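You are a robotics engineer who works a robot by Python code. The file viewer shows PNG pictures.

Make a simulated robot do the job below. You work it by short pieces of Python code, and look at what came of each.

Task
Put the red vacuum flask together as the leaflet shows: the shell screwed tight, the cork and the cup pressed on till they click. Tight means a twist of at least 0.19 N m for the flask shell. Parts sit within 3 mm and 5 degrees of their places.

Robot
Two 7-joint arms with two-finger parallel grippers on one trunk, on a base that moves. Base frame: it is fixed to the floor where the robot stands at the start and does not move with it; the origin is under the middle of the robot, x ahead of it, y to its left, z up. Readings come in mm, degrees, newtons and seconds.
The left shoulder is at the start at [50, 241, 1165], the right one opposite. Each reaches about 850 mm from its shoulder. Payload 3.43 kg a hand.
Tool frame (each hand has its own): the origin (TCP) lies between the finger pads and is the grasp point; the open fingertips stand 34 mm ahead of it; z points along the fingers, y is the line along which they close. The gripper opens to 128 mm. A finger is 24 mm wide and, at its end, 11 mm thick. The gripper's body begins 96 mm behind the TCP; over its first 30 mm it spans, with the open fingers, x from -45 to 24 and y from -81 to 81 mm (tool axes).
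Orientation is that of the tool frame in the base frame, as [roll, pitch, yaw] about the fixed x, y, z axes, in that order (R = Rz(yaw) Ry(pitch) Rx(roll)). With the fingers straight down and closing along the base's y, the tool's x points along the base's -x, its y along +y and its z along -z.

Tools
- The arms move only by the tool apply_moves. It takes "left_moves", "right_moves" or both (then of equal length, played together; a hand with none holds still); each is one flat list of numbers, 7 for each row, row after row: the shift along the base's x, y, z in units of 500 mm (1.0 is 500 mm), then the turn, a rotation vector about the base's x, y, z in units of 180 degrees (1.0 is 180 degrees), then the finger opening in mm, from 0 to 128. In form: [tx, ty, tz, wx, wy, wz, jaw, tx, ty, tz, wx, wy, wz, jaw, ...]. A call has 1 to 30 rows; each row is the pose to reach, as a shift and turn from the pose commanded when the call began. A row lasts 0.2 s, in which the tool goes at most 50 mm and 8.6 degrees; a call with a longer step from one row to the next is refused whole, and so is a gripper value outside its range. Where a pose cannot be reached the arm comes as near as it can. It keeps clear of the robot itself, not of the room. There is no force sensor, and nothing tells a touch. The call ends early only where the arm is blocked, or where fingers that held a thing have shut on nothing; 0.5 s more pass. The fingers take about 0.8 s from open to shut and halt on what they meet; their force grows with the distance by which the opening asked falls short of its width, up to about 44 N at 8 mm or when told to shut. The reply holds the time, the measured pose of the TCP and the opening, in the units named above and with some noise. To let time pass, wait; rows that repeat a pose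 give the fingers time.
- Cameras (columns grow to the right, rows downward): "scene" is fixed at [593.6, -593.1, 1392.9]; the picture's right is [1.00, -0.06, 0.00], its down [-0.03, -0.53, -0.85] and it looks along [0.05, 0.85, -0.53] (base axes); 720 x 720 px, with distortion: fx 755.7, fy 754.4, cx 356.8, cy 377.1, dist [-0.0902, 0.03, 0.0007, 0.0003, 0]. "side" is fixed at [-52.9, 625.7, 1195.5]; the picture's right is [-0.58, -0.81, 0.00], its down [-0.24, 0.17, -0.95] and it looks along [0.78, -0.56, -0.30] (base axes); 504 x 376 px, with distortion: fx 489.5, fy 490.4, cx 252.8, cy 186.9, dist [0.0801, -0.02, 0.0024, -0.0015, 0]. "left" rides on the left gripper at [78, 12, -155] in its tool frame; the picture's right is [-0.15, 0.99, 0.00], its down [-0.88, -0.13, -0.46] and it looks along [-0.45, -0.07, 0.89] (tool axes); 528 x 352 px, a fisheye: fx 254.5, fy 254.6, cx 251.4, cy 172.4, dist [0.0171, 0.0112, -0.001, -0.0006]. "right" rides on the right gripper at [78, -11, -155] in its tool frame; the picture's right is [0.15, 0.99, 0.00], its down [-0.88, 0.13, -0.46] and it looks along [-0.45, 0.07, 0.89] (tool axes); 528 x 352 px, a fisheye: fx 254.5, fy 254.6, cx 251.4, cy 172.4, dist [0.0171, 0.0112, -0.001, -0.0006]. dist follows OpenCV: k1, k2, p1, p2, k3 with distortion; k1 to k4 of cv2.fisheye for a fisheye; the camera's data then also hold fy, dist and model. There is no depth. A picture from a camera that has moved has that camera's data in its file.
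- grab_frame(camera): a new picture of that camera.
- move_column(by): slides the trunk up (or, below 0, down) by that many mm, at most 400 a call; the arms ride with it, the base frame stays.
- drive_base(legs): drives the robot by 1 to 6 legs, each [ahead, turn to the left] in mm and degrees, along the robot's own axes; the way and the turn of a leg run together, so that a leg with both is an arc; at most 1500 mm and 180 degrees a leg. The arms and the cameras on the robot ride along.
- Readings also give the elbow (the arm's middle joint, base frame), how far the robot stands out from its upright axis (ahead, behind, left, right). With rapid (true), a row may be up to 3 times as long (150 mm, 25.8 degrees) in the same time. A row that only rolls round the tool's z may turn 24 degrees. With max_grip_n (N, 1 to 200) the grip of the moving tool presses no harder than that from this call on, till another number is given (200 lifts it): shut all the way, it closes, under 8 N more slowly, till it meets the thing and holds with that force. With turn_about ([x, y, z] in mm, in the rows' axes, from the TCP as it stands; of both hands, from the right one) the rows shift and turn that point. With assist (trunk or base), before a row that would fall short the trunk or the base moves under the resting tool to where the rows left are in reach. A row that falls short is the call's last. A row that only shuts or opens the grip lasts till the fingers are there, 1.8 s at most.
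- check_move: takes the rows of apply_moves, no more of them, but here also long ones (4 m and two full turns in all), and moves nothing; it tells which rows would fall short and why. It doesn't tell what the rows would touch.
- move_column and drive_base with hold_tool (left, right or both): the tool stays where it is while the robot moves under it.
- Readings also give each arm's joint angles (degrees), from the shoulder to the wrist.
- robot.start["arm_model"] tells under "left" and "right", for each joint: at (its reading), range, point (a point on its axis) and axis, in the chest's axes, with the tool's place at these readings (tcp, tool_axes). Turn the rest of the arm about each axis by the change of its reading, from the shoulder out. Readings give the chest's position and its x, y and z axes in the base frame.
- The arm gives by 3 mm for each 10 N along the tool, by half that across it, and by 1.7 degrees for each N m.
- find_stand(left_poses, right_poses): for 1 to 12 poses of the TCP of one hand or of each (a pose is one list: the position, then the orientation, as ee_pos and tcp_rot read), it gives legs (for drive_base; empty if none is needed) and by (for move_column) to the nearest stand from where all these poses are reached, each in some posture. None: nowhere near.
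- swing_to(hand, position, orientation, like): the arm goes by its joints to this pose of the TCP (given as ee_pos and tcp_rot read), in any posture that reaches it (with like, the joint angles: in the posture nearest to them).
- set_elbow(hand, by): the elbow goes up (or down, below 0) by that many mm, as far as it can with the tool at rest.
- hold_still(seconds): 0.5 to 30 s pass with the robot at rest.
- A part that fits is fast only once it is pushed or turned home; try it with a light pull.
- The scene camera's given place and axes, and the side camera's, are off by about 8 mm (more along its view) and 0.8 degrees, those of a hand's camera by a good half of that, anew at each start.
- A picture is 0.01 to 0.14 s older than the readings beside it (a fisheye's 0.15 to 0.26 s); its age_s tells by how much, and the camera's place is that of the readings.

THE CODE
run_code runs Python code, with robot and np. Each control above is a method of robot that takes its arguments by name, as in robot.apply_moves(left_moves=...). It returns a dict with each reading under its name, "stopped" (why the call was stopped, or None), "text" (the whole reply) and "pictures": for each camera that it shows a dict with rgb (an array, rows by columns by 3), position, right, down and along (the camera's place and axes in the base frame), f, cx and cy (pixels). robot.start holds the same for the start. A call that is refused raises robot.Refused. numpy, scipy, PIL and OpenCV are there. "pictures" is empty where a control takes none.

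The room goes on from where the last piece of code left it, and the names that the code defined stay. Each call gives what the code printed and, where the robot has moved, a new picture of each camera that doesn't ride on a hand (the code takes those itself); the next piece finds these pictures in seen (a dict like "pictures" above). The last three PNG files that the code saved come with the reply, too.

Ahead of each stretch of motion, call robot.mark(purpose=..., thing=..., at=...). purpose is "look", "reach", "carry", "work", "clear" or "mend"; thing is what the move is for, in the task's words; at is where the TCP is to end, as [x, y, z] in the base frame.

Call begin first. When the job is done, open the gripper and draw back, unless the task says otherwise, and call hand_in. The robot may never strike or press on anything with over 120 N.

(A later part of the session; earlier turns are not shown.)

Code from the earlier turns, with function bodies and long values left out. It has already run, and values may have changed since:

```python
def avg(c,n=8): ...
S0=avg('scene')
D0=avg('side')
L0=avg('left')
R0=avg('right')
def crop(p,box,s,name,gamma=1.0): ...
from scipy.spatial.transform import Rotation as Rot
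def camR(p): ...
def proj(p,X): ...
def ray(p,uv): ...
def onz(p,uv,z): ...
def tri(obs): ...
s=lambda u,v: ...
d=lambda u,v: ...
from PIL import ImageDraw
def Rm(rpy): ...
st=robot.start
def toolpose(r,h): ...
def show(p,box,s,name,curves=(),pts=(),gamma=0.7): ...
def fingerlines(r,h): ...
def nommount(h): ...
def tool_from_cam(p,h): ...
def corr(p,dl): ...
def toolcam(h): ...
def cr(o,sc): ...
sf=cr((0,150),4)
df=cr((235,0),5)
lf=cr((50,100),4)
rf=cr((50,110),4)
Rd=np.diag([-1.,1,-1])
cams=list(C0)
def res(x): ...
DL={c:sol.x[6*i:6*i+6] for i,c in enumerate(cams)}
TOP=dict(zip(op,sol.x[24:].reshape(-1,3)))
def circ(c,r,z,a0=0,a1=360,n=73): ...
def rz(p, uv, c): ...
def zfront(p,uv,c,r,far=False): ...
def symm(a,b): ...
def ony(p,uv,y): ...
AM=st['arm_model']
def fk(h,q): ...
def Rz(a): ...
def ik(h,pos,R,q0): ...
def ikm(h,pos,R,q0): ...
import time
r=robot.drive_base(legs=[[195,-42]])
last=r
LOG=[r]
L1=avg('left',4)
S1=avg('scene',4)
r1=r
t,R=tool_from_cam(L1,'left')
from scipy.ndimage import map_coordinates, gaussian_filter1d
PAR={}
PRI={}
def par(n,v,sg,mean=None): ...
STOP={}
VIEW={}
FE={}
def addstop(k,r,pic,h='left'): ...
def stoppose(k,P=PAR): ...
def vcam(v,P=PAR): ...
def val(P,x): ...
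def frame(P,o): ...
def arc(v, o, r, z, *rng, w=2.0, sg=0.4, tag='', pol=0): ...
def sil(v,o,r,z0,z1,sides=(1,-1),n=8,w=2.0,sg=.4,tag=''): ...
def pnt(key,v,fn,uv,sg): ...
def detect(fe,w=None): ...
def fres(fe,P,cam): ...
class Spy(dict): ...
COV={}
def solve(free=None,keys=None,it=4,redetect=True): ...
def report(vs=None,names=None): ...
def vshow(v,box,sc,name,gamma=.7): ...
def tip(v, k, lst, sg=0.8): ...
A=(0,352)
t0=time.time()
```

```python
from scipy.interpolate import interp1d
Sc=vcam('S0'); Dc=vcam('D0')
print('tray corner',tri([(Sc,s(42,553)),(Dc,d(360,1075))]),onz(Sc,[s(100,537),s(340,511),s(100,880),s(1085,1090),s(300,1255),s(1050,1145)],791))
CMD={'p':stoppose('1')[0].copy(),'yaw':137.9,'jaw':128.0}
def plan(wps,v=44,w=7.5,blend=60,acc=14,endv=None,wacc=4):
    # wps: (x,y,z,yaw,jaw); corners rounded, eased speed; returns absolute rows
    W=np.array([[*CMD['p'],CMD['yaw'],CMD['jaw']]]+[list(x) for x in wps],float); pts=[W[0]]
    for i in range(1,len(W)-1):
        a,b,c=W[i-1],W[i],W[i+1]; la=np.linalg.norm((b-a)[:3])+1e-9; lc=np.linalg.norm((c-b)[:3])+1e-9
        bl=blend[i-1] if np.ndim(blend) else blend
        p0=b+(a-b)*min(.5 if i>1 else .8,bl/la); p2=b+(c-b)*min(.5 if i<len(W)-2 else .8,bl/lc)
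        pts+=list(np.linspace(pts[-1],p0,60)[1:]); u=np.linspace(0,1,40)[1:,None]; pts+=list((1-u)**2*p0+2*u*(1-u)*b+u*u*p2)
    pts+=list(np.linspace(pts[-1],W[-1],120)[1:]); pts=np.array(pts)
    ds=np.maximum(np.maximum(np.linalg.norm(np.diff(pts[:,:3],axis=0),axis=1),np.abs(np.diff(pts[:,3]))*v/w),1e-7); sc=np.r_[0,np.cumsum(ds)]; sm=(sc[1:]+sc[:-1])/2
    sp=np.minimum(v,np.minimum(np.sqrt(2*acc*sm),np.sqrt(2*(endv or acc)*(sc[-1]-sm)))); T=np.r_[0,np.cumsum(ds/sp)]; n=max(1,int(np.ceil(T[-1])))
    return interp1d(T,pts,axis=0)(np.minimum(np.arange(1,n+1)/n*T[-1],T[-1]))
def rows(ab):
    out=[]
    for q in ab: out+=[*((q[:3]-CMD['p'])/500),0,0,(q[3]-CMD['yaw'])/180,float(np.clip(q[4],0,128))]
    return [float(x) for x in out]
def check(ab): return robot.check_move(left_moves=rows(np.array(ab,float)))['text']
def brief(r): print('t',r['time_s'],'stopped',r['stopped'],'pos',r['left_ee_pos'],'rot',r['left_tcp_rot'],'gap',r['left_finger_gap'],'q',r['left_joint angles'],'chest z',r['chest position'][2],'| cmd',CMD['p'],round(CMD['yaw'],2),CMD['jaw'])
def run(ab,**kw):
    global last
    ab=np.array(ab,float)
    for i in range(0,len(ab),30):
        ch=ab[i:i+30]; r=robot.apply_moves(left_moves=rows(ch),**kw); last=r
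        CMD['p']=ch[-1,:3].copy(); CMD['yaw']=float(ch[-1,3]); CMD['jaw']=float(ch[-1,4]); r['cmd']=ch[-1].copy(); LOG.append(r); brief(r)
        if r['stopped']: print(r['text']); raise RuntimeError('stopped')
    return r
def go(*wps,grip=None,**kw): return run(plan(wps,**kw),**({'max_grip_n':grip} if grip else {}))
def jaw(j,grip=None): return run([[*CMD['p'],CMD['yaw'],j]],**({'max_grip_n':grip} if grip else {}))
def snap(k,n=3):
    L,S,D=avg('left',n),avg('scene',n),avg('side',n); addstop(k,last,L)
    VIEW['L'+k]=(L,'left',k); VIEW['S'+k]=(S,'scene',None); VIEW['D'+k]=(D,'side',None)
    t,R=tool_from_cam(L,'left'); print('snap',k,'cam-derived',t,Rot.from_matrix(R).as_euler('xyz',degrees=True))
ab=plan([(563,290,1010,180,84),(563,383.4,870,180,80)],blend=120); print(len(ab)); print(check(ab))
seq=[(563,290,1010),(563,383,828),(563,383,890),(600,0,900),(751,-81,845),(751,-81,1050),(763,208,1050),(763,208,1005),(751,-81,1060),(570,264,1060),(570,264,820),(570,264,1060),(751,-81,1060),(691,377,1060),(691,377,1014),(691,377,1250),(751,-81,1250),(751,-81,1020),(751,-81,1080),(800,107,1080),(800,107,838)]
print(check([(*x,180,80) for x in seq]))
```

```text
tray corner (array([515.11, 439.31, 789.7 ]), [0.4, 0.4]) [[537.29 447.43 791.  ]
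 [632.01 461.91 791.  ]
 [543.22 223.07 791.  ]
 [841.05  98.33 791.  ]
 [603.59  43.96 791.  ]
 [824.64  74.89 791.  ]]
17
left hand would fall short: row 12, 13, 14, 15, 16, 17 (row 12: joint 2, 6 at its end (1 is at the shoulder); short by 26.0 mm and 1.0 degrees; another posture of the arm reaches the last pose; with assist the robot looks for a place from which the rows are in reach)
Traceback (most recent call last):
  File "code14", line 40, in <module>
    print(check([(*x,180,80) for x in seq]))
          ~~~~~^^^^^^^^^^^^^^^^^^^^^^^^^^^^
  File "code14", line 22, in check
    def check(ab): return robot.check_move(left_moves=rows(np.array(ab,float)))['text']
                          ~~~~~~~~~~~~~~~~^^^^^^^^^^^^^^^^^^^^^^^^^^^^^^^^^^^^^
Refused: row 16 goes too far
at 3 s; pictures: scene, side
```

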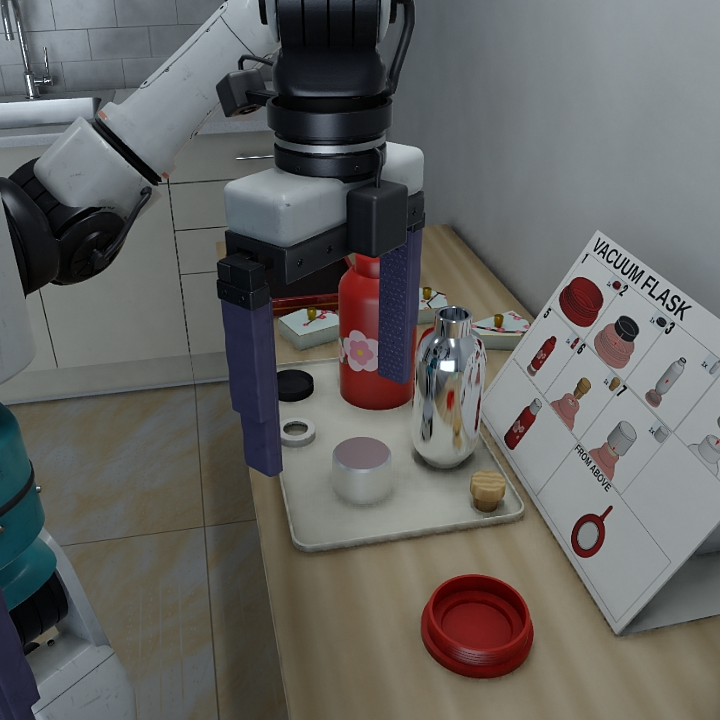

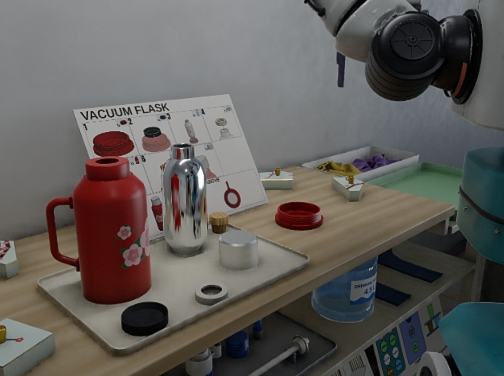

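```python
for wp in ([(563,383.4,870,180,80)],[(570,200,920,170,90),(563,383.4,870,180,80)],[(580,100,900,165,100),(563,383.4,870,180,80)],[(600,0,890,160,100),(563,383.4,870,180,80)]):
    ab=plan(wp,blend=120); print(wp,len(ab)); print('   ',check(np.r_[ab,[[563,383,828,180,80],[563,383,880,180,80],[590,50,880,180,80],[751,-81,870,180,80],[751,-81,830,180,80]]]))
```

```text
[(563, 383.4, 870, 180, 80)] 17
    left hand would fall short: row 20 (row 20: joint 4 at its end (1 is at the shoulder); short by 105.0 mm and 0.0 degrees; another posture of the arm reaches the last pose; with assist the robot looks for a place from which the rows are in reach)
[(570, 200, 920, 170, 90), (563, 383.4, 870, 180, 80)] 17
    left hand would fall short: row 8, 9, 10, 11, 12, 20 (row 8: joint 4, 6 at its end (1 is at the shoulder); short by 40.0 mm and 3.0 degrees; another posture of the arm reaches the last pose; with assist the robot looks for a place from which the rows are in reach)
[(580, 100, 900, 165, 100), (563, 383.4, 870, 180, 80)] 17
    left hand would fall short: row 7, 8, 9, 10, 11, 12, 13, 14, 20 (row 7: joint 4 at its end (1 is at the shoulder); short by 12.0 mm and 1.0 degrees; another posture of the arm reaches the last pose; with assist the robot looks for a place from which the rows are in reach)
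[(600, 0, 890, 160, 100), (563, 383.4, 870, 180, 80)] 18
    left hand would fall short: row 9, 10, 11, 12, 21 (row 9: joint 4 at its end (1 is at the shoulder); short by 22.0 mm and 2.0 degrees; another posture of the arm reaches the last pose; with assist the robot looks for a place from which the rows are in reach)
at 3 s; pictures: scene, side
```

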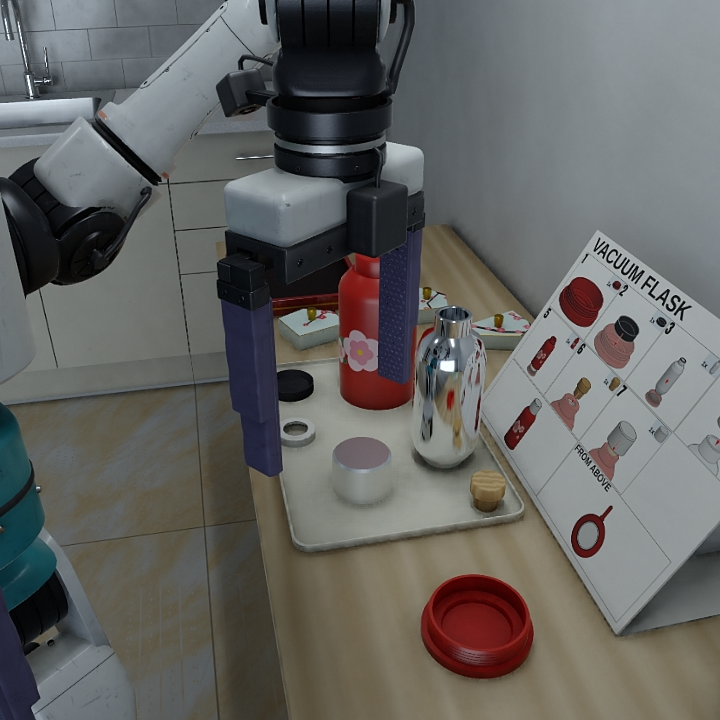

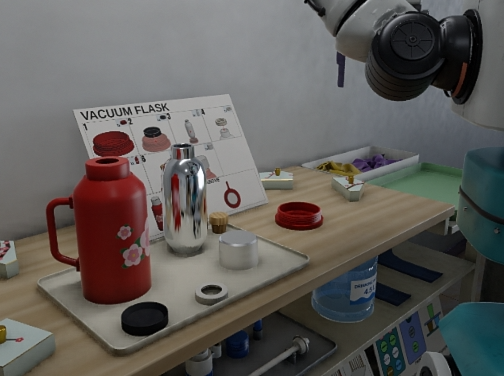

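```python
B=(751,-81)
seq=[(563,383,870),(563,383,828),(563,383,885),(580,290,885),(650,150,885),(*B,885),(*B,843),(*B,1000),(763,208,1045),(763,208,1005),(763,208,1060),(*B,1060),(*B,1015),(*B,1060),(640,150,1000),(570,264,880),(570,264,820),(570,264,880),(640,150,1000),(*B,1050),(*B,1025),(*B,1065),(691,377,1065),(691,377,1014)]
print(check([(*x,180,80) for x in seq]))
seq=[(563,383,870),(580,290,885),(650,150,885),(*B,885),(*B,1065),(691,377,1065),(691,377,1014),(691,377,1250),(*B,1250),(*B,1020),(*B,1080),(800,107,1000),(800,107,838)]
print(check([(*x,180,80) for x in seq]))
q=np.array(AM['left']['at']); q[3]=144; pts=fk('left',q)[2]; print(np.linalg.norm(pts[5]-pts[1]))
```

```text
left hand would fall short: row 9, 11, 12, 23, 24 (row 9: joint 1, 6 at its end (1 is at the shoulder); short by 38.0 mm and 0.0 degrees; another posture of the arm reaches the last pose; with assist the robot looks for a place from which the rows are in reach)
left hand would fall short: row 6, 7, 8, 9 (row 6: joint 6 at its end (1 is at the shoulder); short by 319.0 mm and 0.0 degrees; another posture of the arm reaches the last pose; with assist the robot looks for a place from which the rows are in reach)
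226.78056248826917
at 3 s; pictures: scene, side
```

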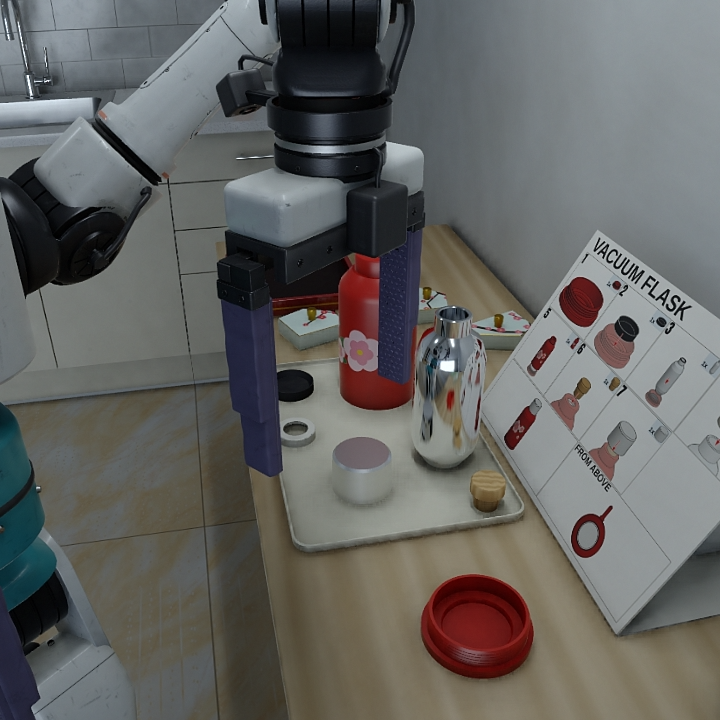

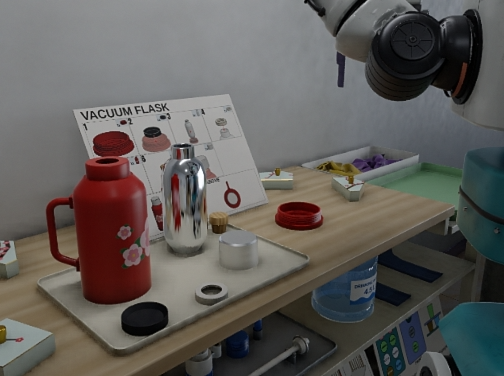

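```python
def ck(seq,up): return check([(x[0],x[1],x[2]-up,x[3] if len(x)>3 else 180,80) for x in seq])[:190]
seq=[(563,383,870),(563,383,828),(563,383,885),(580,290,885),(650,150,885),(*B,885),(*B,843),(*B,1000),(763,208,1045),(763,208,1005),(763,208,1060),(*B,1060),(*B,1015),(*B,1060),(640,150,1000),(570,264,880),(570,264,820),(570,264,880),(640,150,1000),(*B,1050),(*B,1025),(*B,1055),(691,377,1055),(691,377,1014)]
seq2=[(563,383,870),(580,290,885),(650,150,885),(*B,885),(*B,1055),(691,377,1055),(691,377,1014),(691,377,1250),(*B,1250),(*B,1020),(*B,1080),(800,107,1000),(800,107,838)]
seq3=[(691,377,1055),(691,377,1014),(691,377,1250),(*B,1250),(*B,1020),(*B,1080),(800,107,1000),(800,107,838)]
seq4=[(563,383,870),(563,383,828),(563,383,885),(580,290,885),(650,150,885),(*B,885),(*B,843),(*B,1055),(691,377,1055),(691,377,1014),(691,377,1050),(630,220,1100),(680,30,1245),(*B,1250),(*B,1020)]
for up in (0,60):
    for sq in (seq,seq2,seq3,seq4): print(up,ck(sq,up))
```

```text
0 left hand would fall short: row 9, 11, 12, 23, 24 (row 9: joint 1, 6 at its end (1 is at the shoulder); short by 38.0 mm and 0.0 degrees; another posture of the arm reaches the last pose; wi
0 left hand would fall short: row 6, 7, 8, 9, 10 (row 6: joint 1, 6 at its end (1 is at the shoulder); short by 287.0 mm and 0.0 degrees; another posture of the arm reaches the last pose; with
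0 every row is in reach
0 every row is in reach
60 left hand would fall short: row 1 (row 1: joint 4, 6 at its end (1 is at the shoulder); short by 359.0 mm and 25.0 degrees; another posture of the arm reaches the last pose; with assist the 
60 left hand would fall short: row 1 (row 1: joint 4, 6 at its end (1 is at the shoulder); short by 359.0 mm and 25.0 degrees; another posture of the arm reaches the last pose; with assist the 
60 every row is in reach
60 left hand would fall short: row 1 (row 1: joint 4, 6 at its end (1 is at the shoulder); short by 359.0 mm and 25.0 degrees; another posture of the arm reaches the last pose; with assist the
at 3 s; pictures: scene, side
```

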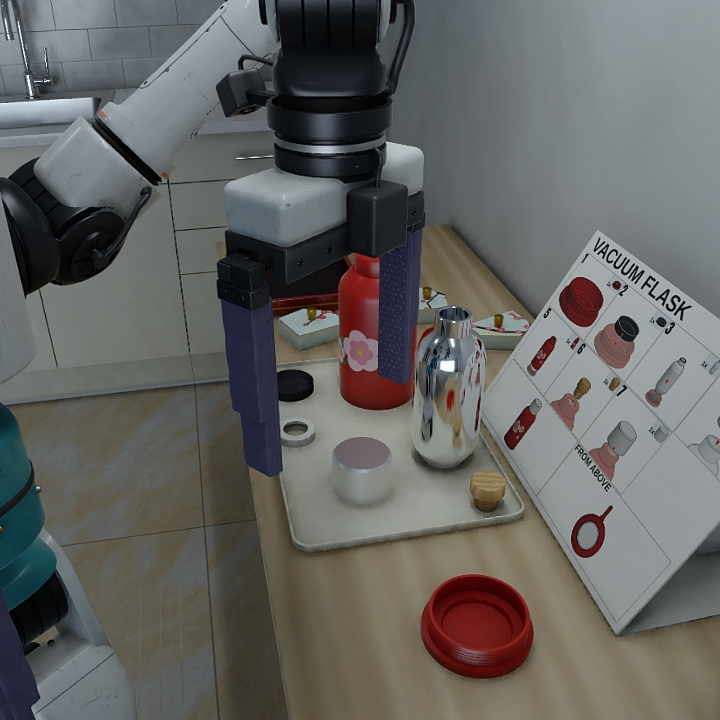

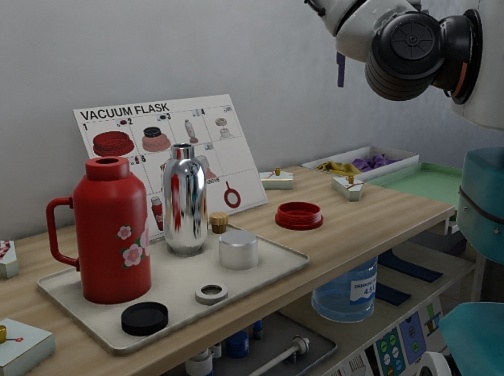

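```python
def boxp(x,y,z,stp=10): return np.array(np.meshgrid(*[np.linspace(a,b,int(abs(b-a)/stp)+2) for a,b in(x,y,z)])).reshape(3,-1).T
def cylp(r,z0,z1): return np.concatenate([circ((0,0),r,z,n=25) for z in np.linspace(z0,z1,int(abs(z1-z0)/15)+2)])
OBS={'shell':[(691.4,376.6),[(56,780,965),(45,965,980),(33,980,1003)]],'liner':[(763.5,208),[(43,780,965),(23,965,992)]],'cup':[(653,156),[(37,780,832)]],'cork':[(800,107),[(21,780,820)]],'base':[(751.5,-81),[(56,780,810)]],'ring':[(570.3,264.5),[(27,780,795)]]}
def clear(ab,held=None,skip=()):
    ab=np.r_[[[*CMD['p'],CMD['yaw'],CMD['jaw']]],ab]; ab=interp1d(np.arange(len(ab)),ab,axis=0)(np.arange(0,len(ab)-.99,.5)); out={}
    for q in ab:
        g=q[4]/2; G=[boxp((-27,27),(-81,81),(-96,-160)),boxp((-46,-20),(-16,16),(-98,-138)),cylp(48,-160,-270),boxp((40,105),(-10,35),(-145,-195))]
        for sg in(1,-1): G+=[boxp((-12,12),(sg*g,sg*(g+11)),(34,-10)),boxp((-14,14),(sg*g,sg*(g+19)),(-8,-96))]
        if held is not None: G.append(held)
        X=np.concatenate(G)@(Rz(q[3]-180)@Rd).T+q[:3]
        for n,(c,cy) in OBS.items():
            if n in skip: continue
            rr=np.hypot(X[:,0]-c[0],X[:,1]-c[1])
            out[n]=min(out.get(n,1e9),min(np.hypot(np.maximum(rr-r,0),np.maximum(X[:,2]-z1,0)).min() for r,z0,z1 in cy))
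        u=(X[:,0]-886)*.989+(X[:,1]+105)*.147; zz=np.clip(X[:,2],779,1045); out['leaflet']=min(out.get('leaflet',1e9),np.hypot(np.maximum((zz-779)*.57-u,0)*.87,X[:,2]-zz).min())
    return {k:round(float(v)) for k,v in out.items()}
def ok(ab,more=()):
    t=check(np.r_[ab,np.array(more,float).reshape(-1,5)][:30]); print(len(ab),t[:200]); return t.startswith('every row')
nxt=[[563,383,828,180,80],[563,383,880,180,80],[580,290,885,180,80],[650,150,885,180,80],[751,-81,880,180,80],[751,-81,830,180,80]]
ab=plan([(610,100,1000,160,104),(570,270,925,177,88),(563,383.4,868,180,80)],blend=100); cl=clear(ab); print(cl)
if ok(ab,nxt) and min(cl.values())>20:
    run(ab); snap('2'); show(vcam('L2'),(0,0,528,352),3,'c1.png',[proj(vcam('L2'),circ(PAR['pad'],33,799)),proj(vcam('L2'),circ(PAR['ring'],16.5,795))])
```

```text
{'shell': 26, 'liner': 92, 'cup': 79, 'cork': 209, 'base': 211, 'ring': 53, 'leaflet': 226}
17 every row is in reach
t 7.0 stopped None pos [563.6, 383.6, 867.2] rot [179.9, -0.1, 179.8] gap 80.7 q [-62.9, 20.3, 85.3, 114.3, 68.5, -104.8, -5.2] chest z 1164.6 | cmd [563.  383.4 868. ] 180.0 80.0
snap 2 cam-derived [563.58 382.24 867.66] [-179.98   -0.18  179.77]
at 7 s; pictures: scene, side, c1.png
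```

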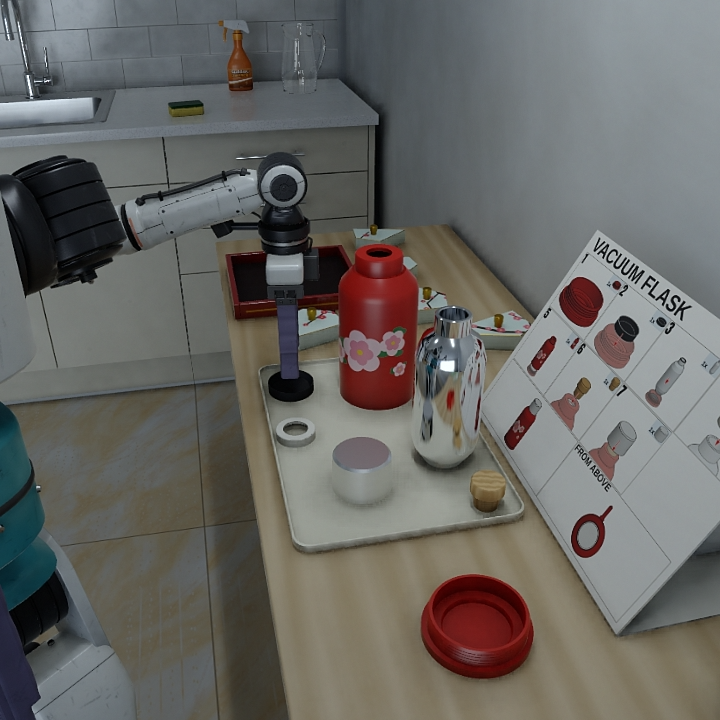

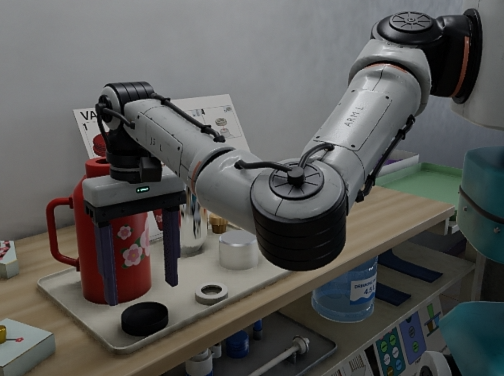

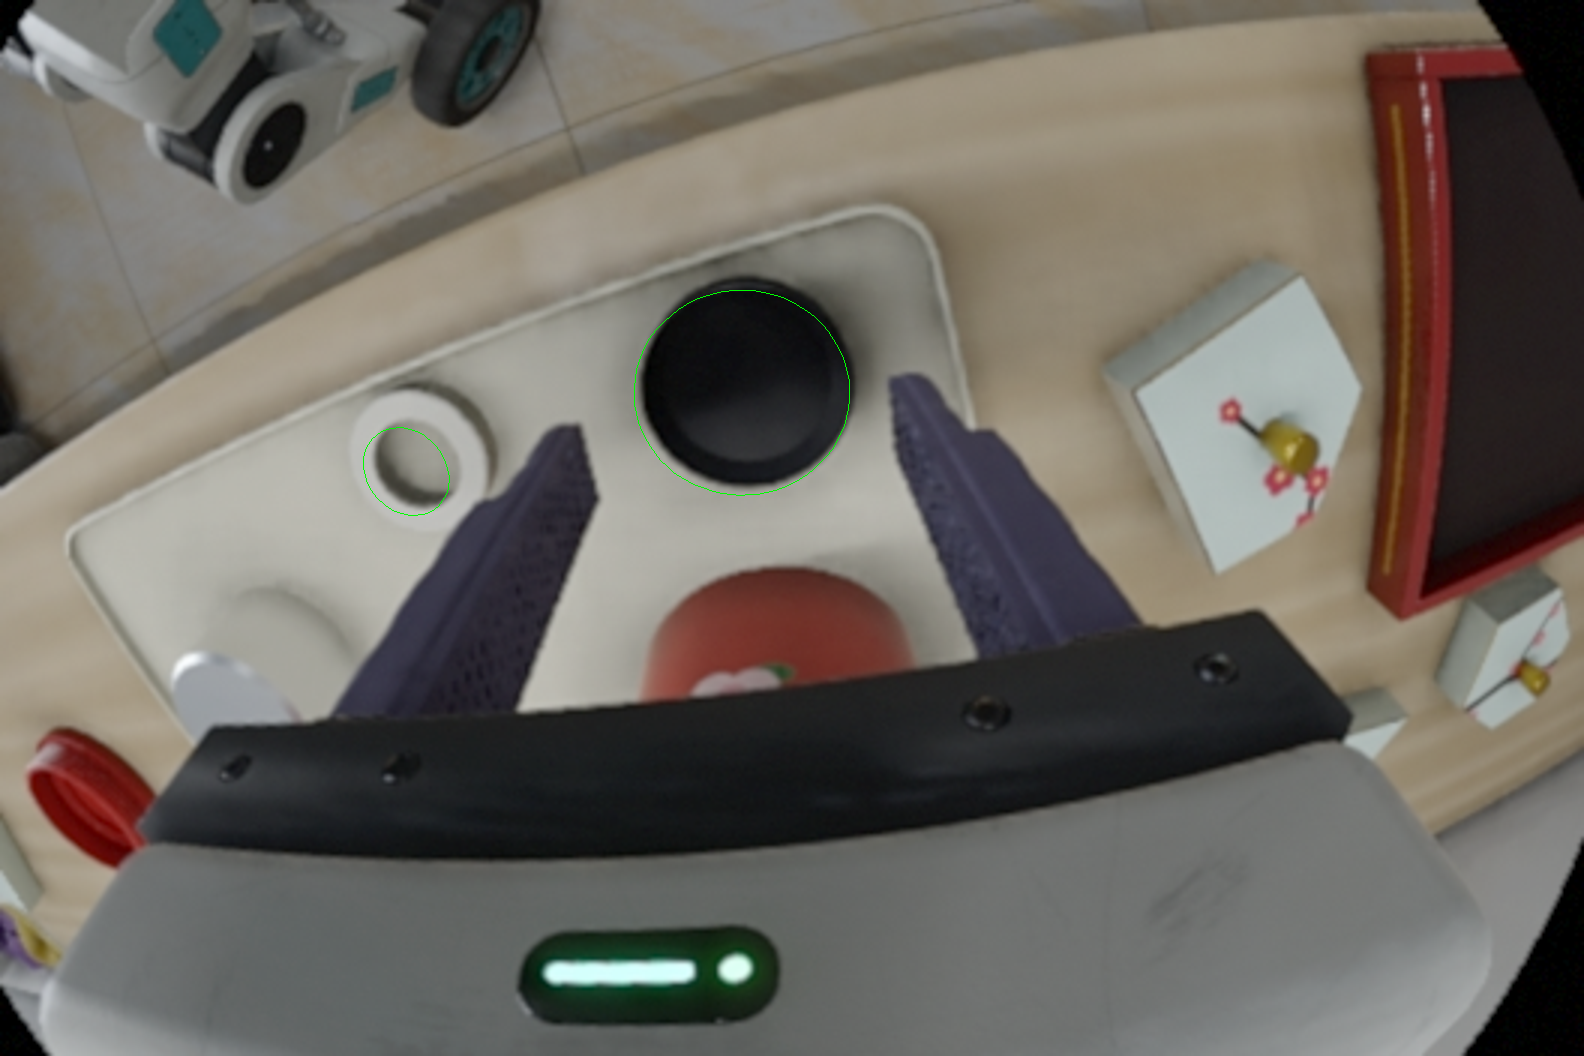

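```python
_lin={}
def detect(fe,w=None):
    if fe.get('fixed'): return
    cam=vcam(fe['v']); a=proj(cam,fe['f'](PAR,cam)); b=proj(cam,fe['f'](PAR,cam,1)); tg=b-a; tg/=np.linalg.norm(tg,axis=1)[:,None]; n=np.c_[-tg[:,1],tg[:,0]]
    if (fe['v'],GAM) not in _lin: _lin[fe['v'],GAM]=255*(cam['rgb']/255.)**GAM
    img=_lin[fe['v'],GAM]; w=w or fe['w']; ss=np.arange(-w-2,w+2.01,.1); pr=0
    for o in(-.7,0,.7):
        q=a[:,None]+n[:,None]*ss[None,:,None]+o*tg[:,None]
        pr=pr+np.stack([map_coordinates(img[...,k],[q[...,1],q[...,0]],order=1,mode='nearest') for k in range(3)],-1)/3
    gr=gaussian_filter1d(pr,5,axis=1,order=1)*10; g=np.linalg.norm(gr,axis=2)
    if fe['pol']: g=g*(gr.sum(2)*fe['pol']>0)
    g[:,np.abs(ss)>w+.05]=0; i=g.argmax(1); uv=a+n*ss[i][:,None]
    fe['uv']=uv; fe['n']=n; fe['ok']=(np.abs(ss[i])<w-.05)&(g.max(1)>1.5)&(uv[:,1]>2)&(uv[:,0]>2)&(uv[:,1]<img.shape[0]-3)&(uv[:,0]<img.shape[1]-3)
def fedge(v,k,sy,a,b,n=8,w=2.0,sg=.4):
    # a,b: (sx, outer, z or None for tip)
    u=np.linspace(.15,.85,n)
    def f(P,cam,e=0):
        t,R=stoppose(k,P); F=P['fin']; g=STOP[k][2]+P['gap_'+k][0]
        E=[np.array([c[0]*F[0],sy*(g/2+F[1]+c[1]*F[2]),F[3] if c[2] is None else c[2]]) for c in(a,b)]
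        return (E[0]+(u+e*.01)[:,None]*(E[1]-E[0]))@R.T+t
    if 'gap_'+k not in PAR: par('gap_'+k,0,.2)
    FE[(v,'fin',sy,a,b)]=dict(v=v,f=f,w=w,sg=sg,pol=0)
def handfingers(k,sides=(1,-1)):
    for sy in sides: fedge('L'+k,k,sy,(1,0,None),(-1,0,None),n=6); fedge('L'+k,k,sy,(-1,0,None),(-1,0,-20),n=8)
handfingers('2'); handfingers('1')
arc('L2','pad','p_r','p_zt',(80,280),w=3.5); arc('L2','ring','g_ri','g_zt',A); arc('L2','shell','s_r','ztray',(-55,55)); arc('L2','base','b_rf','zt',(-70,0)); arc('L2','base','b_ro','b_zt',(160,240))
# left fingers in the fixed cameras
fedge('S1','1',-1,(1,1,None),(-1,1,None),w=3); fedge('S1','1',-1,(-1,0,None),(-1,0,-20),w=3); fedge('S1','1',1,(1,0,None),(-1,0,None),w=3); fedge('S1','1',1,(1,0,None),(1,0,-40),w=3)
fedge('S2','2',-1,(1,1,None),(-1,1,None)); fedge('S2','2',-1,(1,.5,20),(1,.5,-5)); fedge('S2','2',-1,(-1,0,20),(-1,0,-5))
fedge('D2','2',-1,(1,0,None),(-1,0,None)); fedge('D2','2',-1,(-1,0,None),(-1,0,-5)); fedge('D2','2',1,(1,0,None),(1,0,-20))
for k in list(FE):
    if k[1]=='liner': FE[k]['sg']=1.0
for GAM in (1.0,2.2):
    solve(it=6); rs=np.concatenate([fres(fe,PAR,vcam(fe['v'])) for fe in FE.values()]); print(GAM,np.median(np.abs(rs))); report(['L2','S1','S2','D2'])
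vshow('L2',(0,70,400,300),4,'c1.png'); vshow('S1',(200,220,440,490),4,'c2.png'); vshow('D2',(80,200,240,345),6,'c3.png')
```

```text
1.0 0.14165666757117124
('L2', 'fin', 1, (1, 0, None), (-1, 0, None)) 6 / 6 mean -0.16 rms 0.20
('L2', 'fin', 1, (-1, 0, None), (-1, 0, -20)) 8 / 8 mean 0.01 rms 0.10
('L2', 'fin', -1, (1, 0, None), (-1, 0, None)) 6 / 6 mean -0.29 rms 0.29
('L2', 'fin', -1, (-1, 0, None), (-1, 0, -20)) 8 / 8 mean -0.25 rms 0.28
('L2', 'pad', 'p_r', 'p_zt', '') 26 / 26 mean -0.25 rms 0.86
('L2', 'ring', 'g_ri', 'g_zt', '') 27 / 45 mean 0.38 rms 1.09
('L2', 'shell', 's_r', 'ztray', '') 14 / 14 mean -0.58 rms 0.75
('L2', 'base', 'b_rf', 'zt', '') 2 / 9 mean 1.29 rms 1.32
('L2', 'base', 'b_ro', 'b_zt', '') 0 / 11 
('S1', 'fin', -1, (1, 1, None), (-1, 1, None)) 8 / 8 mean -0.01 rms 0.06
('S1', 'fin', -1, (-1, 0, None), (-1, 0, -20)) 8 / 8 mean 0.03 rms 0.11
('S1', 'fin', 1, (1, 0, None), (-1, 0, None)) 8 / 8 mean -0.00 rms 0.05
('S1', 'fin', 1, (1, 0, None), (1, 0, -40)) 8 / 8 mean -0.06 rms 0.17
('S2', 'fin', -1, (1, 1, None), (-1, 1, None)) 8 / 8 mean 0.07 rms 0.09
('S2', 'fin', -1, (1, 0.5, 20), (1, 0.5, -5)) 8 / 8 mean 0.56 rms 0.78
('S2', 'fin', -1, (-1, 0, 20), (-1, 0, -5)) 8 / 8 mean 0.01 rms 0.11
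('D2', 'fin', -1, (1, 0, None), (-1, 0, None)) 8 / 8 mean 0.64 rms 0.64
('D2', 'fin', -1, (-1, 0, None), (-1, 0, -5)) 8 / 8 mean 0.22 rms 0.24
('D2', 'fin', 1, (1, 0, None), (1, 0, -20)) 8 / 8 mean 0.13 rms 0.24
cam_scene [ 3.38 -5.45 14.11 -0.41 -0.2  -0.  ] ±1.19; cam_side [-1.02  1.41 -1.71 -0.12  0.02  0.29] ±1.26; cam_left [ 4.11  6.22  1.29 -0.11 -0.07 -0.22] ±0.60; cam_right [-0.64 -1.24  2.79  0.14 -0.34  0.09] ±0.95; shell [690.82 377.06] ±0.51; liner [762.54 208.9 ] ±0.72; cork [800.13 107.81] ±0.64; cup [653.28 155.28] ±10.00; ring [569.79 264.94] ±0.43; pad [562.35 384.04] ±0.48; base [751.3  -80.37] ±0.59; zt [779.94] ±0.72; ztray [781.94] ±0.62; b_rf [55.75] ±0.25; b_zf [787.91] ±1.66; b_ro [49.35] ±0.50; b_ri [46.02] ±0.27; b_zt [810.48] ±0.83; b_rr [35.7] ±3.00; b_zs [792.] ±3.00; b_z0 [783.] ±3.00; p_r [32.48] ±0.16; p_zt [798.57] ±0.63; g_r [26.67] ±0.18; g_ri [16.39] ±0.12; g_zt [794.63] ±0.57; c_r [36.3] ±3.00; k_r [20.91] ±0.16; k_zt [819.23] ±0.69; k_zb [803.77] ±1.57; k_rs [13.87] ±0.38; l_rn [20.75] ±0.48; l_ri [17.] ±3.00; l_zt [991.77] ±0.74; l_r [42.76] ±0.47; s_r [55.47] ±0.13; s_rn [31.21] ±0.37; s_ri [17.37] ±0.21; s_zt [1002.4] ±0.57; st_0 [-0.82  0.11 -0.58  0.02  0.08  0.02] ±0.41; st_r0 [-0.22  0.19  0.26  0.01 -0.    0.01] ±0.43; st_1 [ 0.57 -0.21 -0.3  -0.02 -0.01 -0.01] ±0.42; fin [11.99  0.88  9.53 34.35] ±0.45; st_2 [ 0.45 -0.19  0.29 -0.04 -0.05 -0.03] ±0.44; gap_2 [0.05] ±0.16; gap_1 [-0.09] ±0.16
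2.2 0.19333663855696548
('L2', 'fin', 1, (1, 0, None), (-1, 0, None)) 6 / 6 mean -0.36 rms 0.42
('L2', 'fin', 1, (-1, 0, None), (-1, 0, -20)) 8 / 8 mean -0.04 rms 0.10
('L2', 'fin', -1, (1, 0, None), (-1, 0, None)) 6 / 6 mean -0.23 rms 0.27
('L2', 'fin', -1, (-1, 0, None), (-1, 0, -20)) 8 / 8 mean -0.07 rms 0.11
('L2', 'pad', 'p_r', 'p_zt', '') 26 / 26 mean -0.30 rms 0.78
('L2', 'ring', 'g_ri', 'g_zt', '') 45 / 45 mean -0.21 rms 0.60
('L2', 'shell', 's_r', 'ztray', '') 14 / 14 mean -0.32 rms 0.54
('L2', 'base', 'b_rf', 'zt', '') 4 / 9 mean 0.05 rms 0.21
('L2', 'base', 'b_ro', 'b_zt', '') 10 / 11 mean 0.03 rms 0.15
('S1', 'fin', -1, (1, 1, None), (-1, 1, None)) 8 / 8 mean 0.02 rms 0.07
('S1', 'fin', -1, (-1, 0, None), (-1, 0, -20)) 8 / 8 mean -0.01 rms 0.15
('S1', 'fin', 1, (1, 0, None), (-1, 0, None)) 8 / 8 mean -0.06 rms 0.08
('S1', 'fin', 1, (1, 0, None), (1, 0, -40)) 8 / 8 mean 0.00 rms 0.19
('S2', 'fin', -1, (1, 1, None), (-1, 1, None)) 8 / 8 mean -0.03 rms 0.17
('S2', 'fin', -1, (1, 0.5, 20), (1, 0.5, -5)) 8 / 8 mean 0.53 rms 0.77
('S2', 'fin', -1, (-1, 0, 20), (-1, 0, -5)) 8 / 8 mean 0.06 rms 0.12
('D2', 'fin', -1, (1, 0, None), (-1, 0, None)) 8 / 8 mean 0.86 rms 0.86
('D2', 'fin', -1, (-1, 0, None), (-1, 0, -5)) 8 / 8 mean 0.39 rms 0.40
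('D2', 'fin', 1, (1, 0, None), (1, 0, -20)) 7 / 8 mean 0.71 rms 0.73
cam_scene [ 4.05 -6.04 11.83 -0.37 -0.18 -0.03] ±1.18; cam_side [ 0.71 -0.57 -0.48  0.02  0.11  0.23] ±1.25; cam_left [ 4.61  5.74 -0.22  0.06  0.07 -0.16] ±0.58; cam_right [-0.32 -1.29  2.62  0.18 -0.26  0.07] ±0.94; shell [691.16 376.44] ±0.49; liner [763.03 208.2 ] ±0.71; cork [800.79 107.42] ±0.63; cup [653.28 155.28] ±10.00; ring [570.05 264.58] ±0.42; pad [562.69 383.3 ] ±0.47; base [752.07 -80.58] ±0.59; zt [778.61] ±0.71; ztray [782.01] ±0.61; b_rf [55.99] ±0.26; b_zf [788.37] ±1.66; b_ro [49.78] ±0.46; b_ri [46.28] ±0.26; b_zt [809.39] ±0.80; b_rr [35.7] ±3.00; b_zs [792.] ±3.00; b_z0 [783.] ±3.00; p_r [33.24] ±0.16; p_zt [798.69] ±0.63; g_r [26.55] ±0.18; g_ri [16.87] ±0.11; g_zt [794.8] ±0.57; c_r [36.3] ±3.00; k_r [20.92] ±0.16; k_zt [818.82] ±0.69; k_zb [803.23] ±1.96; k_rs [14.51] ±0.38; l_rn [20.78] ±0.49; l_ri [17.] ±3.00; l_zt [991.75] ±0.77; l_r [42.82] ±0.46; s_r [55.87] ±0.13; s_rn [31.4] ±0.36; s_ri [17.74] ±0.21; s_zt [1002.69] ±0.57; st_0 [-1.33  0.26 -0.42  0.06  0.12  0.05] ±0.41; st_r0 [-0.44  0.34  0.18  0.02 -0.    0.  ] ±0.43; st_1 [ 1.07 -0.05 -0.63 -0.01 -0.05 -0.02] ±0.42; fin [12.08  1.03  9.43 34.33] ±0.45; st_2 [ 0.67 -0.61  0.58 -0.15 -0.06 -0.06] ±0.43; gap_2 [-0.17] ±0.16; gap_1 [0.15] ±0.16
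at 7 s; pictures: c1.png, c2.png, c3.png
```

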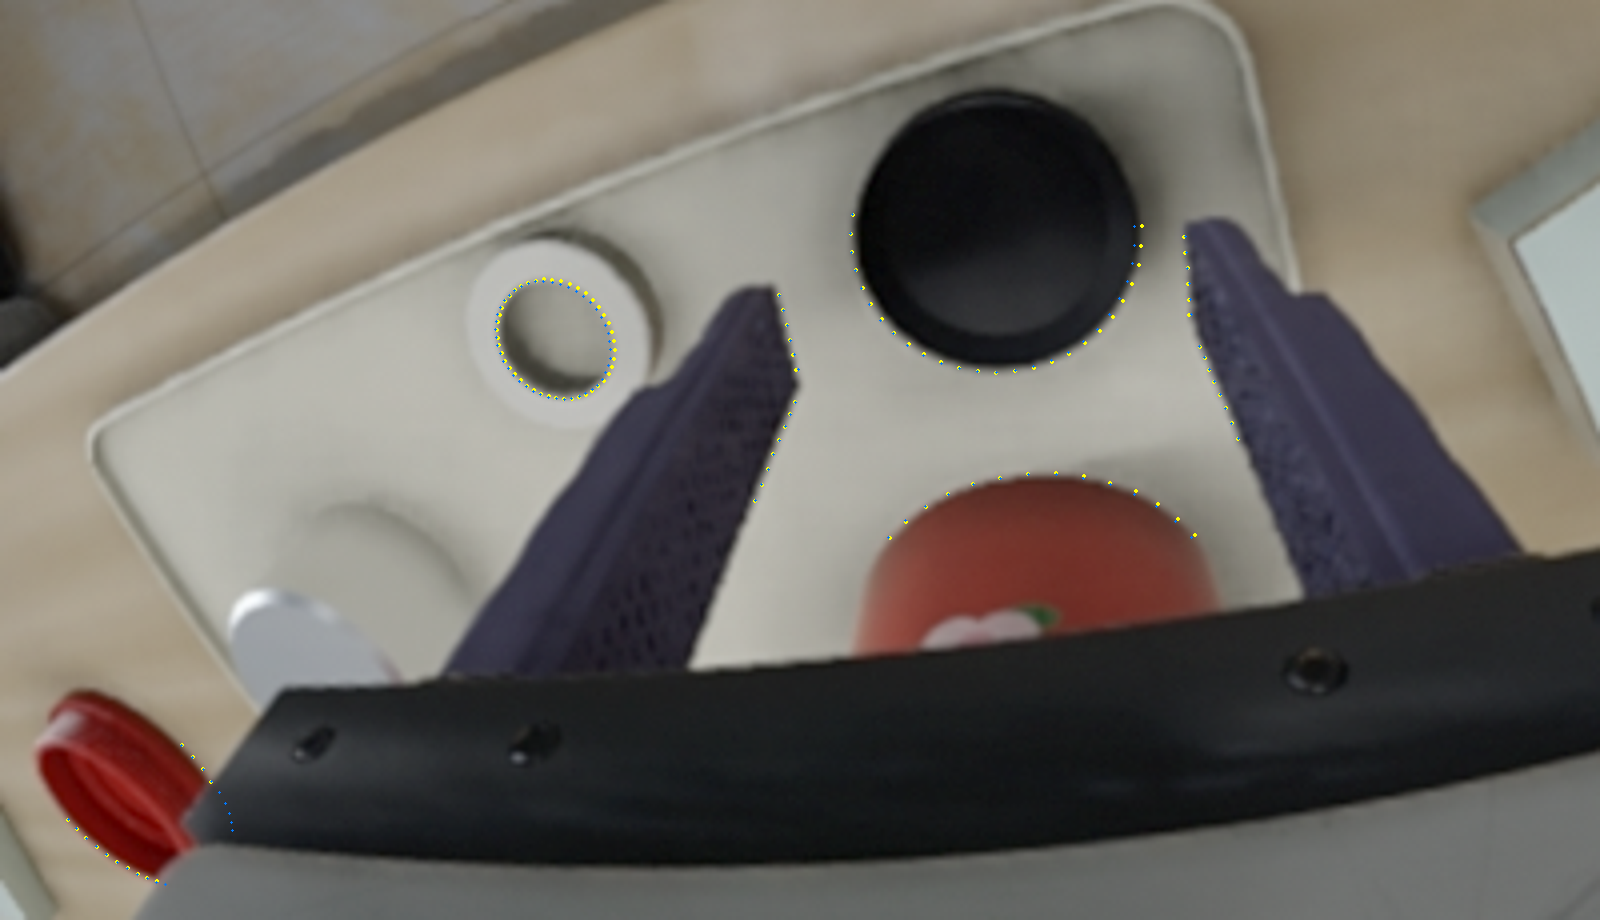

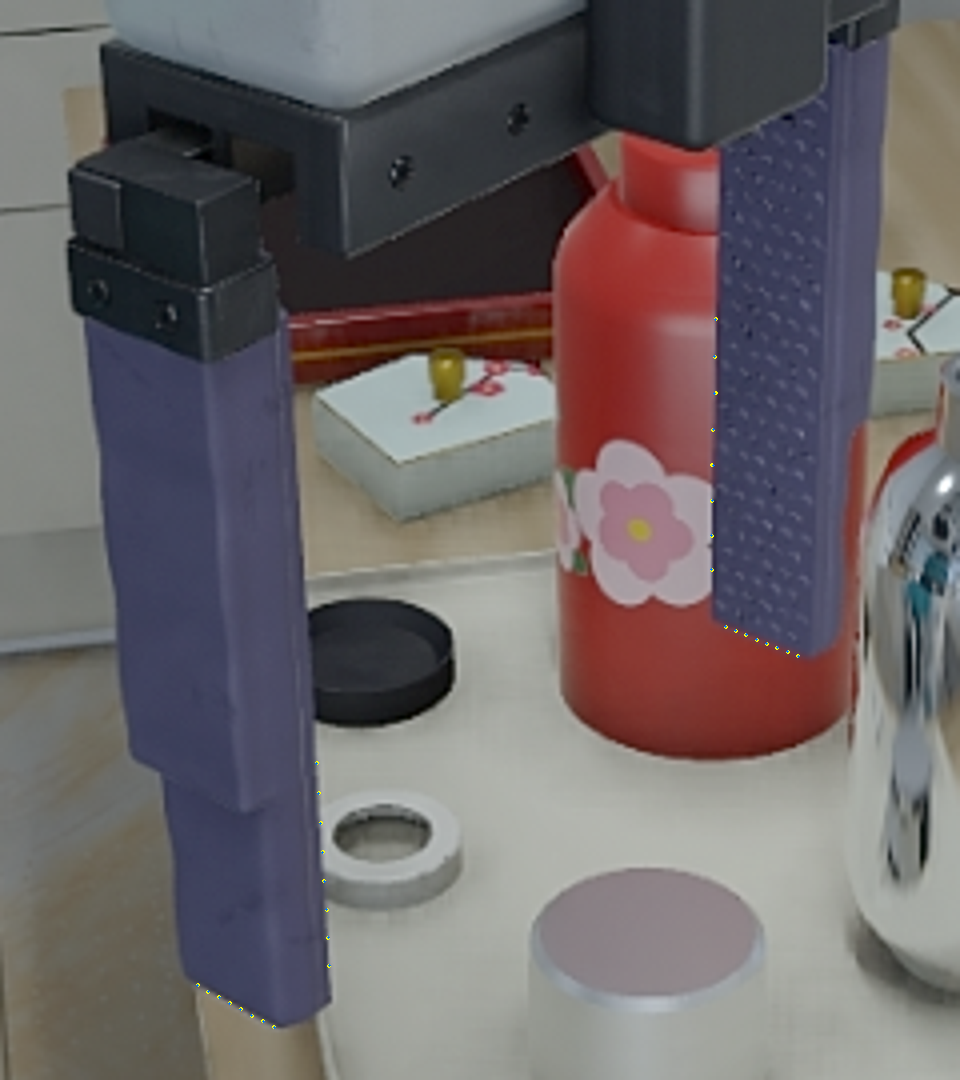

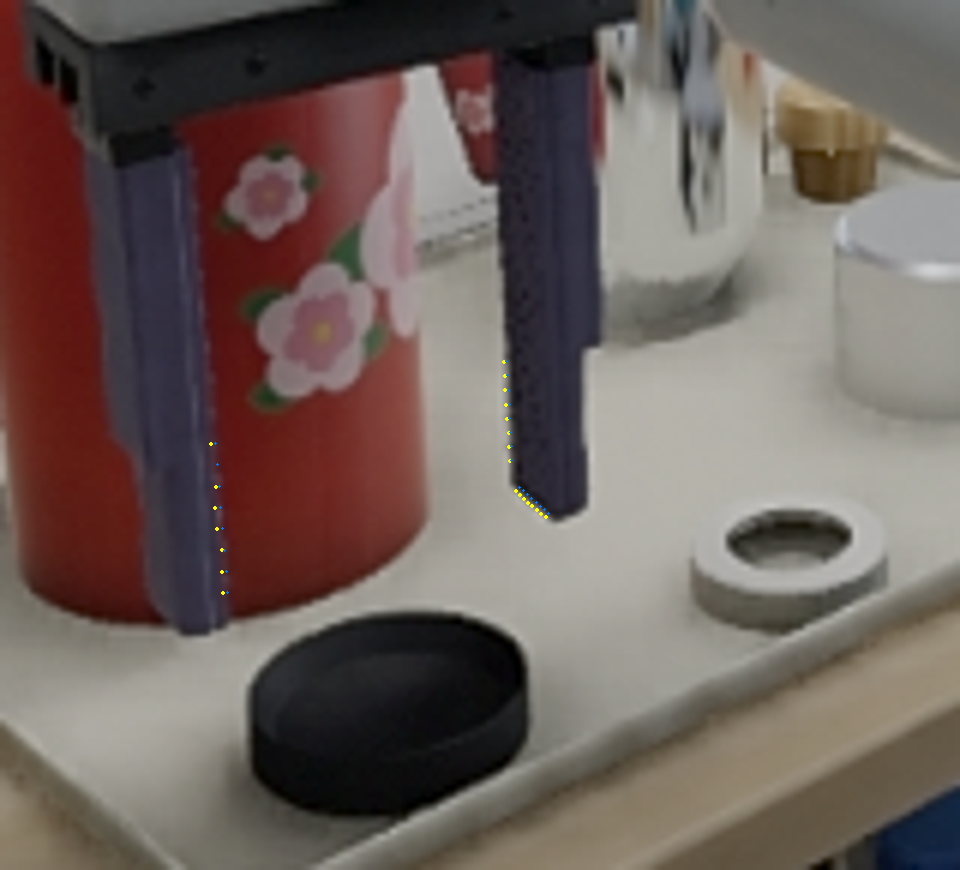

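```python
for c in cams: par('in_'+c,[0,0,0],[.4,1,1])
def vcam(v,P=PAR):
    pic,c,k=VIEW[v]; q=dict(pic); e=P['in_'+c]; q['f']=pic['f']*(1+e[0]/100); q['fy']=pic['fy']*(1+e[0]/100); q['cx']=pic['cx']+e[1]; q['cy']=pic['cy']+e[2]
    if c not in('scene','side'):
        t,R=stoppose(k,P); m,M=nommount(c); q['position']=t+R@m; q['right'],q['down'],q['along']=M@R.T
    return corr(q,P['cam_'+c])
GAM=1.3
arc('L2','pad','p_r','p_zt',(100,260),w=3); arc('L2','base','b_rf','zt',(20,75),w=3); arc('L2','base','b_ro','b_zt',(160,240),w=3); arc('L2','ring','g_ri','g_zt',A,w=3)
arc('S0','base','b_rr','b_z0',(110,250),w=3,pol=1); arc('S0','base','b_rr','b_zs',(100,260),w=3,pol=-1); arc('S0','base','b_ri','b_zs',(110,250),w=3,pol=1); arc('S0','base','b_ri','b_zt',(100,260),w=2,pol=-1)
solve(it=8); rs=np.concatenate([fres(fe,PAR,vcam(fe['v'])) for fe in FE.values()]); print(GAM,np.median(np.abs(rs))); report(['L2','L0','L1'])
vshow('S0',(400,555,560,700),7,'c1.png'); vshow('L2',(0,70,400,300),4,'c2.png')
```

```text
1.3 0.19003925240444525
('L0', 'tips', '0') 8 / 8 mean -0.20 rms 0.87
('L0', 'ring', 'g_ri', 'g_zt', '') 45 / 45 mean -0.06 rms 0.20
('L0', 'pad', 'p_r', 'p_zt', '') 12 / 12 mean 0.06 rms 0.10
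('L0', 'pad', 'p_r', 'ztray', '') 10 / 10 mean -0.07 rms 0.16
('L0', 'shell', 's_r', 'ztray', '') 17 / 17 mean 0.19 rms 0.22
('L1', 'base', 'b_rf', 'zt', '') 19 / 19 mean -0.10 rms 0.25
('L1', 'base', 'b_rf', 'b_zf', '') 7 / 7 mean 0.07 rms 0.36
('L1', 'cork', 'k_r', 'k_zt', '') 16 / 21 mean -0.29 rms 0.60
('L1', 'cork', 'k_r', 'k_zb', '') 6 / 8 mean 0.04 rms 0.15
('L2', 'fin', 1, (1, 0, None), (-1, 0, None)) 6 / 6 mean -0.25 rms 0.28
('L2', 'fin', 1, (-1, 0, None), (-1, 0, -20)) 8 / 8 mean -0.00 rms 0.07
('L2', 'fin', -1, (1, 0, None), (-1, 0, None)) 6 / 6 mean -0.28 rms 0.29
('L2', 'fin', -1, (-1, 0, None), (-1, 0, -20)) 8 / 8 mean -0.15 rms 0.17
('L1', 'fin', 1, (1, 0, None), (-1, 0, None)) 6 / 6 mean 0.00 rms 0.13
('L1', 'fin', 1, (-1, 0, None), (-1, 0, -20)) 8 / 8 mean 0.11 rms 0.13
('L1', 'fin', -1, (1, 0, None), (-1, 0, None)) 6 / 6 mean -0.28 rms 0.31
('L1', 'fin', -1, (-1, 0, None), (-1, 0, -20)) 8 / 8 mean 0.35 rms 0.44
('L2', 'pad', 'p_r', 'p_zt', '') 21 / 21 mean -0.22 rms 0.52
('L2', 'ring', 'g_ri', 'g_zt', '') 45 / 45 mean -0.19 rms 0.50
('L2', 'shell', 's_r', 'ztray', '') 14 / 14 mean -0.24 rms 0.40
('L2', 'base', 'b_rf', 'zt', '') 7 / 7 mean 0.05 rms 0.09
('L2', 'base', 'b_ro', 'b_zt', '') 10 / 11 mean 0.07 rms 0.17
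cam_scene [ 3.68 -5.6  11.4  -0.37 -0.23 -0.04] ±2.29; cam_side [-0.26 -0.02  0.8   0.02  0.08  0.21] ±2.62; cam_left [ 4.76  5.88 -0.05 -0.    0.15 -0.21] ±0.85; cam_right [-0.67 -1.33  1.09  0.06 -0.19  0.05] ±1.42; shell [691.42 376.76] ±0.52; liner [763.18 208.39] ±0.76; cork [800.9 107.6] ±0.69; cup [653.28 155.28] ±10.00; ring [570.09 264.84] ±0.44; pad [562.87 383.66] ±0.48; base [752.16 -80.6 ] ±0.60; zt [778.69] ±0.71; ztray [781.91] ±0.60; b_rf [56.08] ±0.25; b_zf [786.7] ±1.67; b_ro [49.61] ±0.51; b_ri [47.86] ±0.30; b_zt [809.24] ±0.83; b_rr [37.75] ±0.31; b_zs [794.89] ±0.76; b_z0 [785.98] ±0.80; p_r [32.83] ±0.17; p_zt [798.49] ±0.62; g_r [26.68] ±0.18; g_ri [16.68] ±0.11; g_zt [794.51] ±0.56; c_r [36.3] ±3.00; k_r [21.02] ±0.16; k_zt [818.51] ±0.68; k_zb [803.21] ±1.57; k_rs [14.51] ±0.38; l_rn [20.6] ±0.50; l_ri [17.] ±3.00; l_zt [991.32] ±0.77; l_r [42.83] ±0.47; s_r [55.67] ±0.14; s_rn [31.39] ±0.37; s_ri [17.48] ±0.22; s_zt [1002.59] ±0.57; st_0 [-1.2   0.34 -0.5   0.06  0.11  0.05] ±0.41; st_r0 [-0.53  0.19  0.2   0.01  0.   -0.  ] ±0.44; st_1 [ 0.92 -0.07 -0.66 -0.01 -0.03 -0.01] ±0.43; fin [12.09  1.21  9.38 34.4 ] ±0.44; st_2 [ 0.78 -0.53  0.61 -0.14 -0.07 -0.04] ±0.44; gap_2 [-0.08] ±0.16; gap_1 [0.06] ±0.16; in_scene [0.06 0.3  0.26] ±0.97; in_side [-0.26 -0.15  0.32] ±0.90; in_left [-0.08 -0.19 -0.09] ±0.78; in_right [ 0.29 -0.65 -0.45] ±0.82
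at 7 s; pictures: c1.png, c2.png
```

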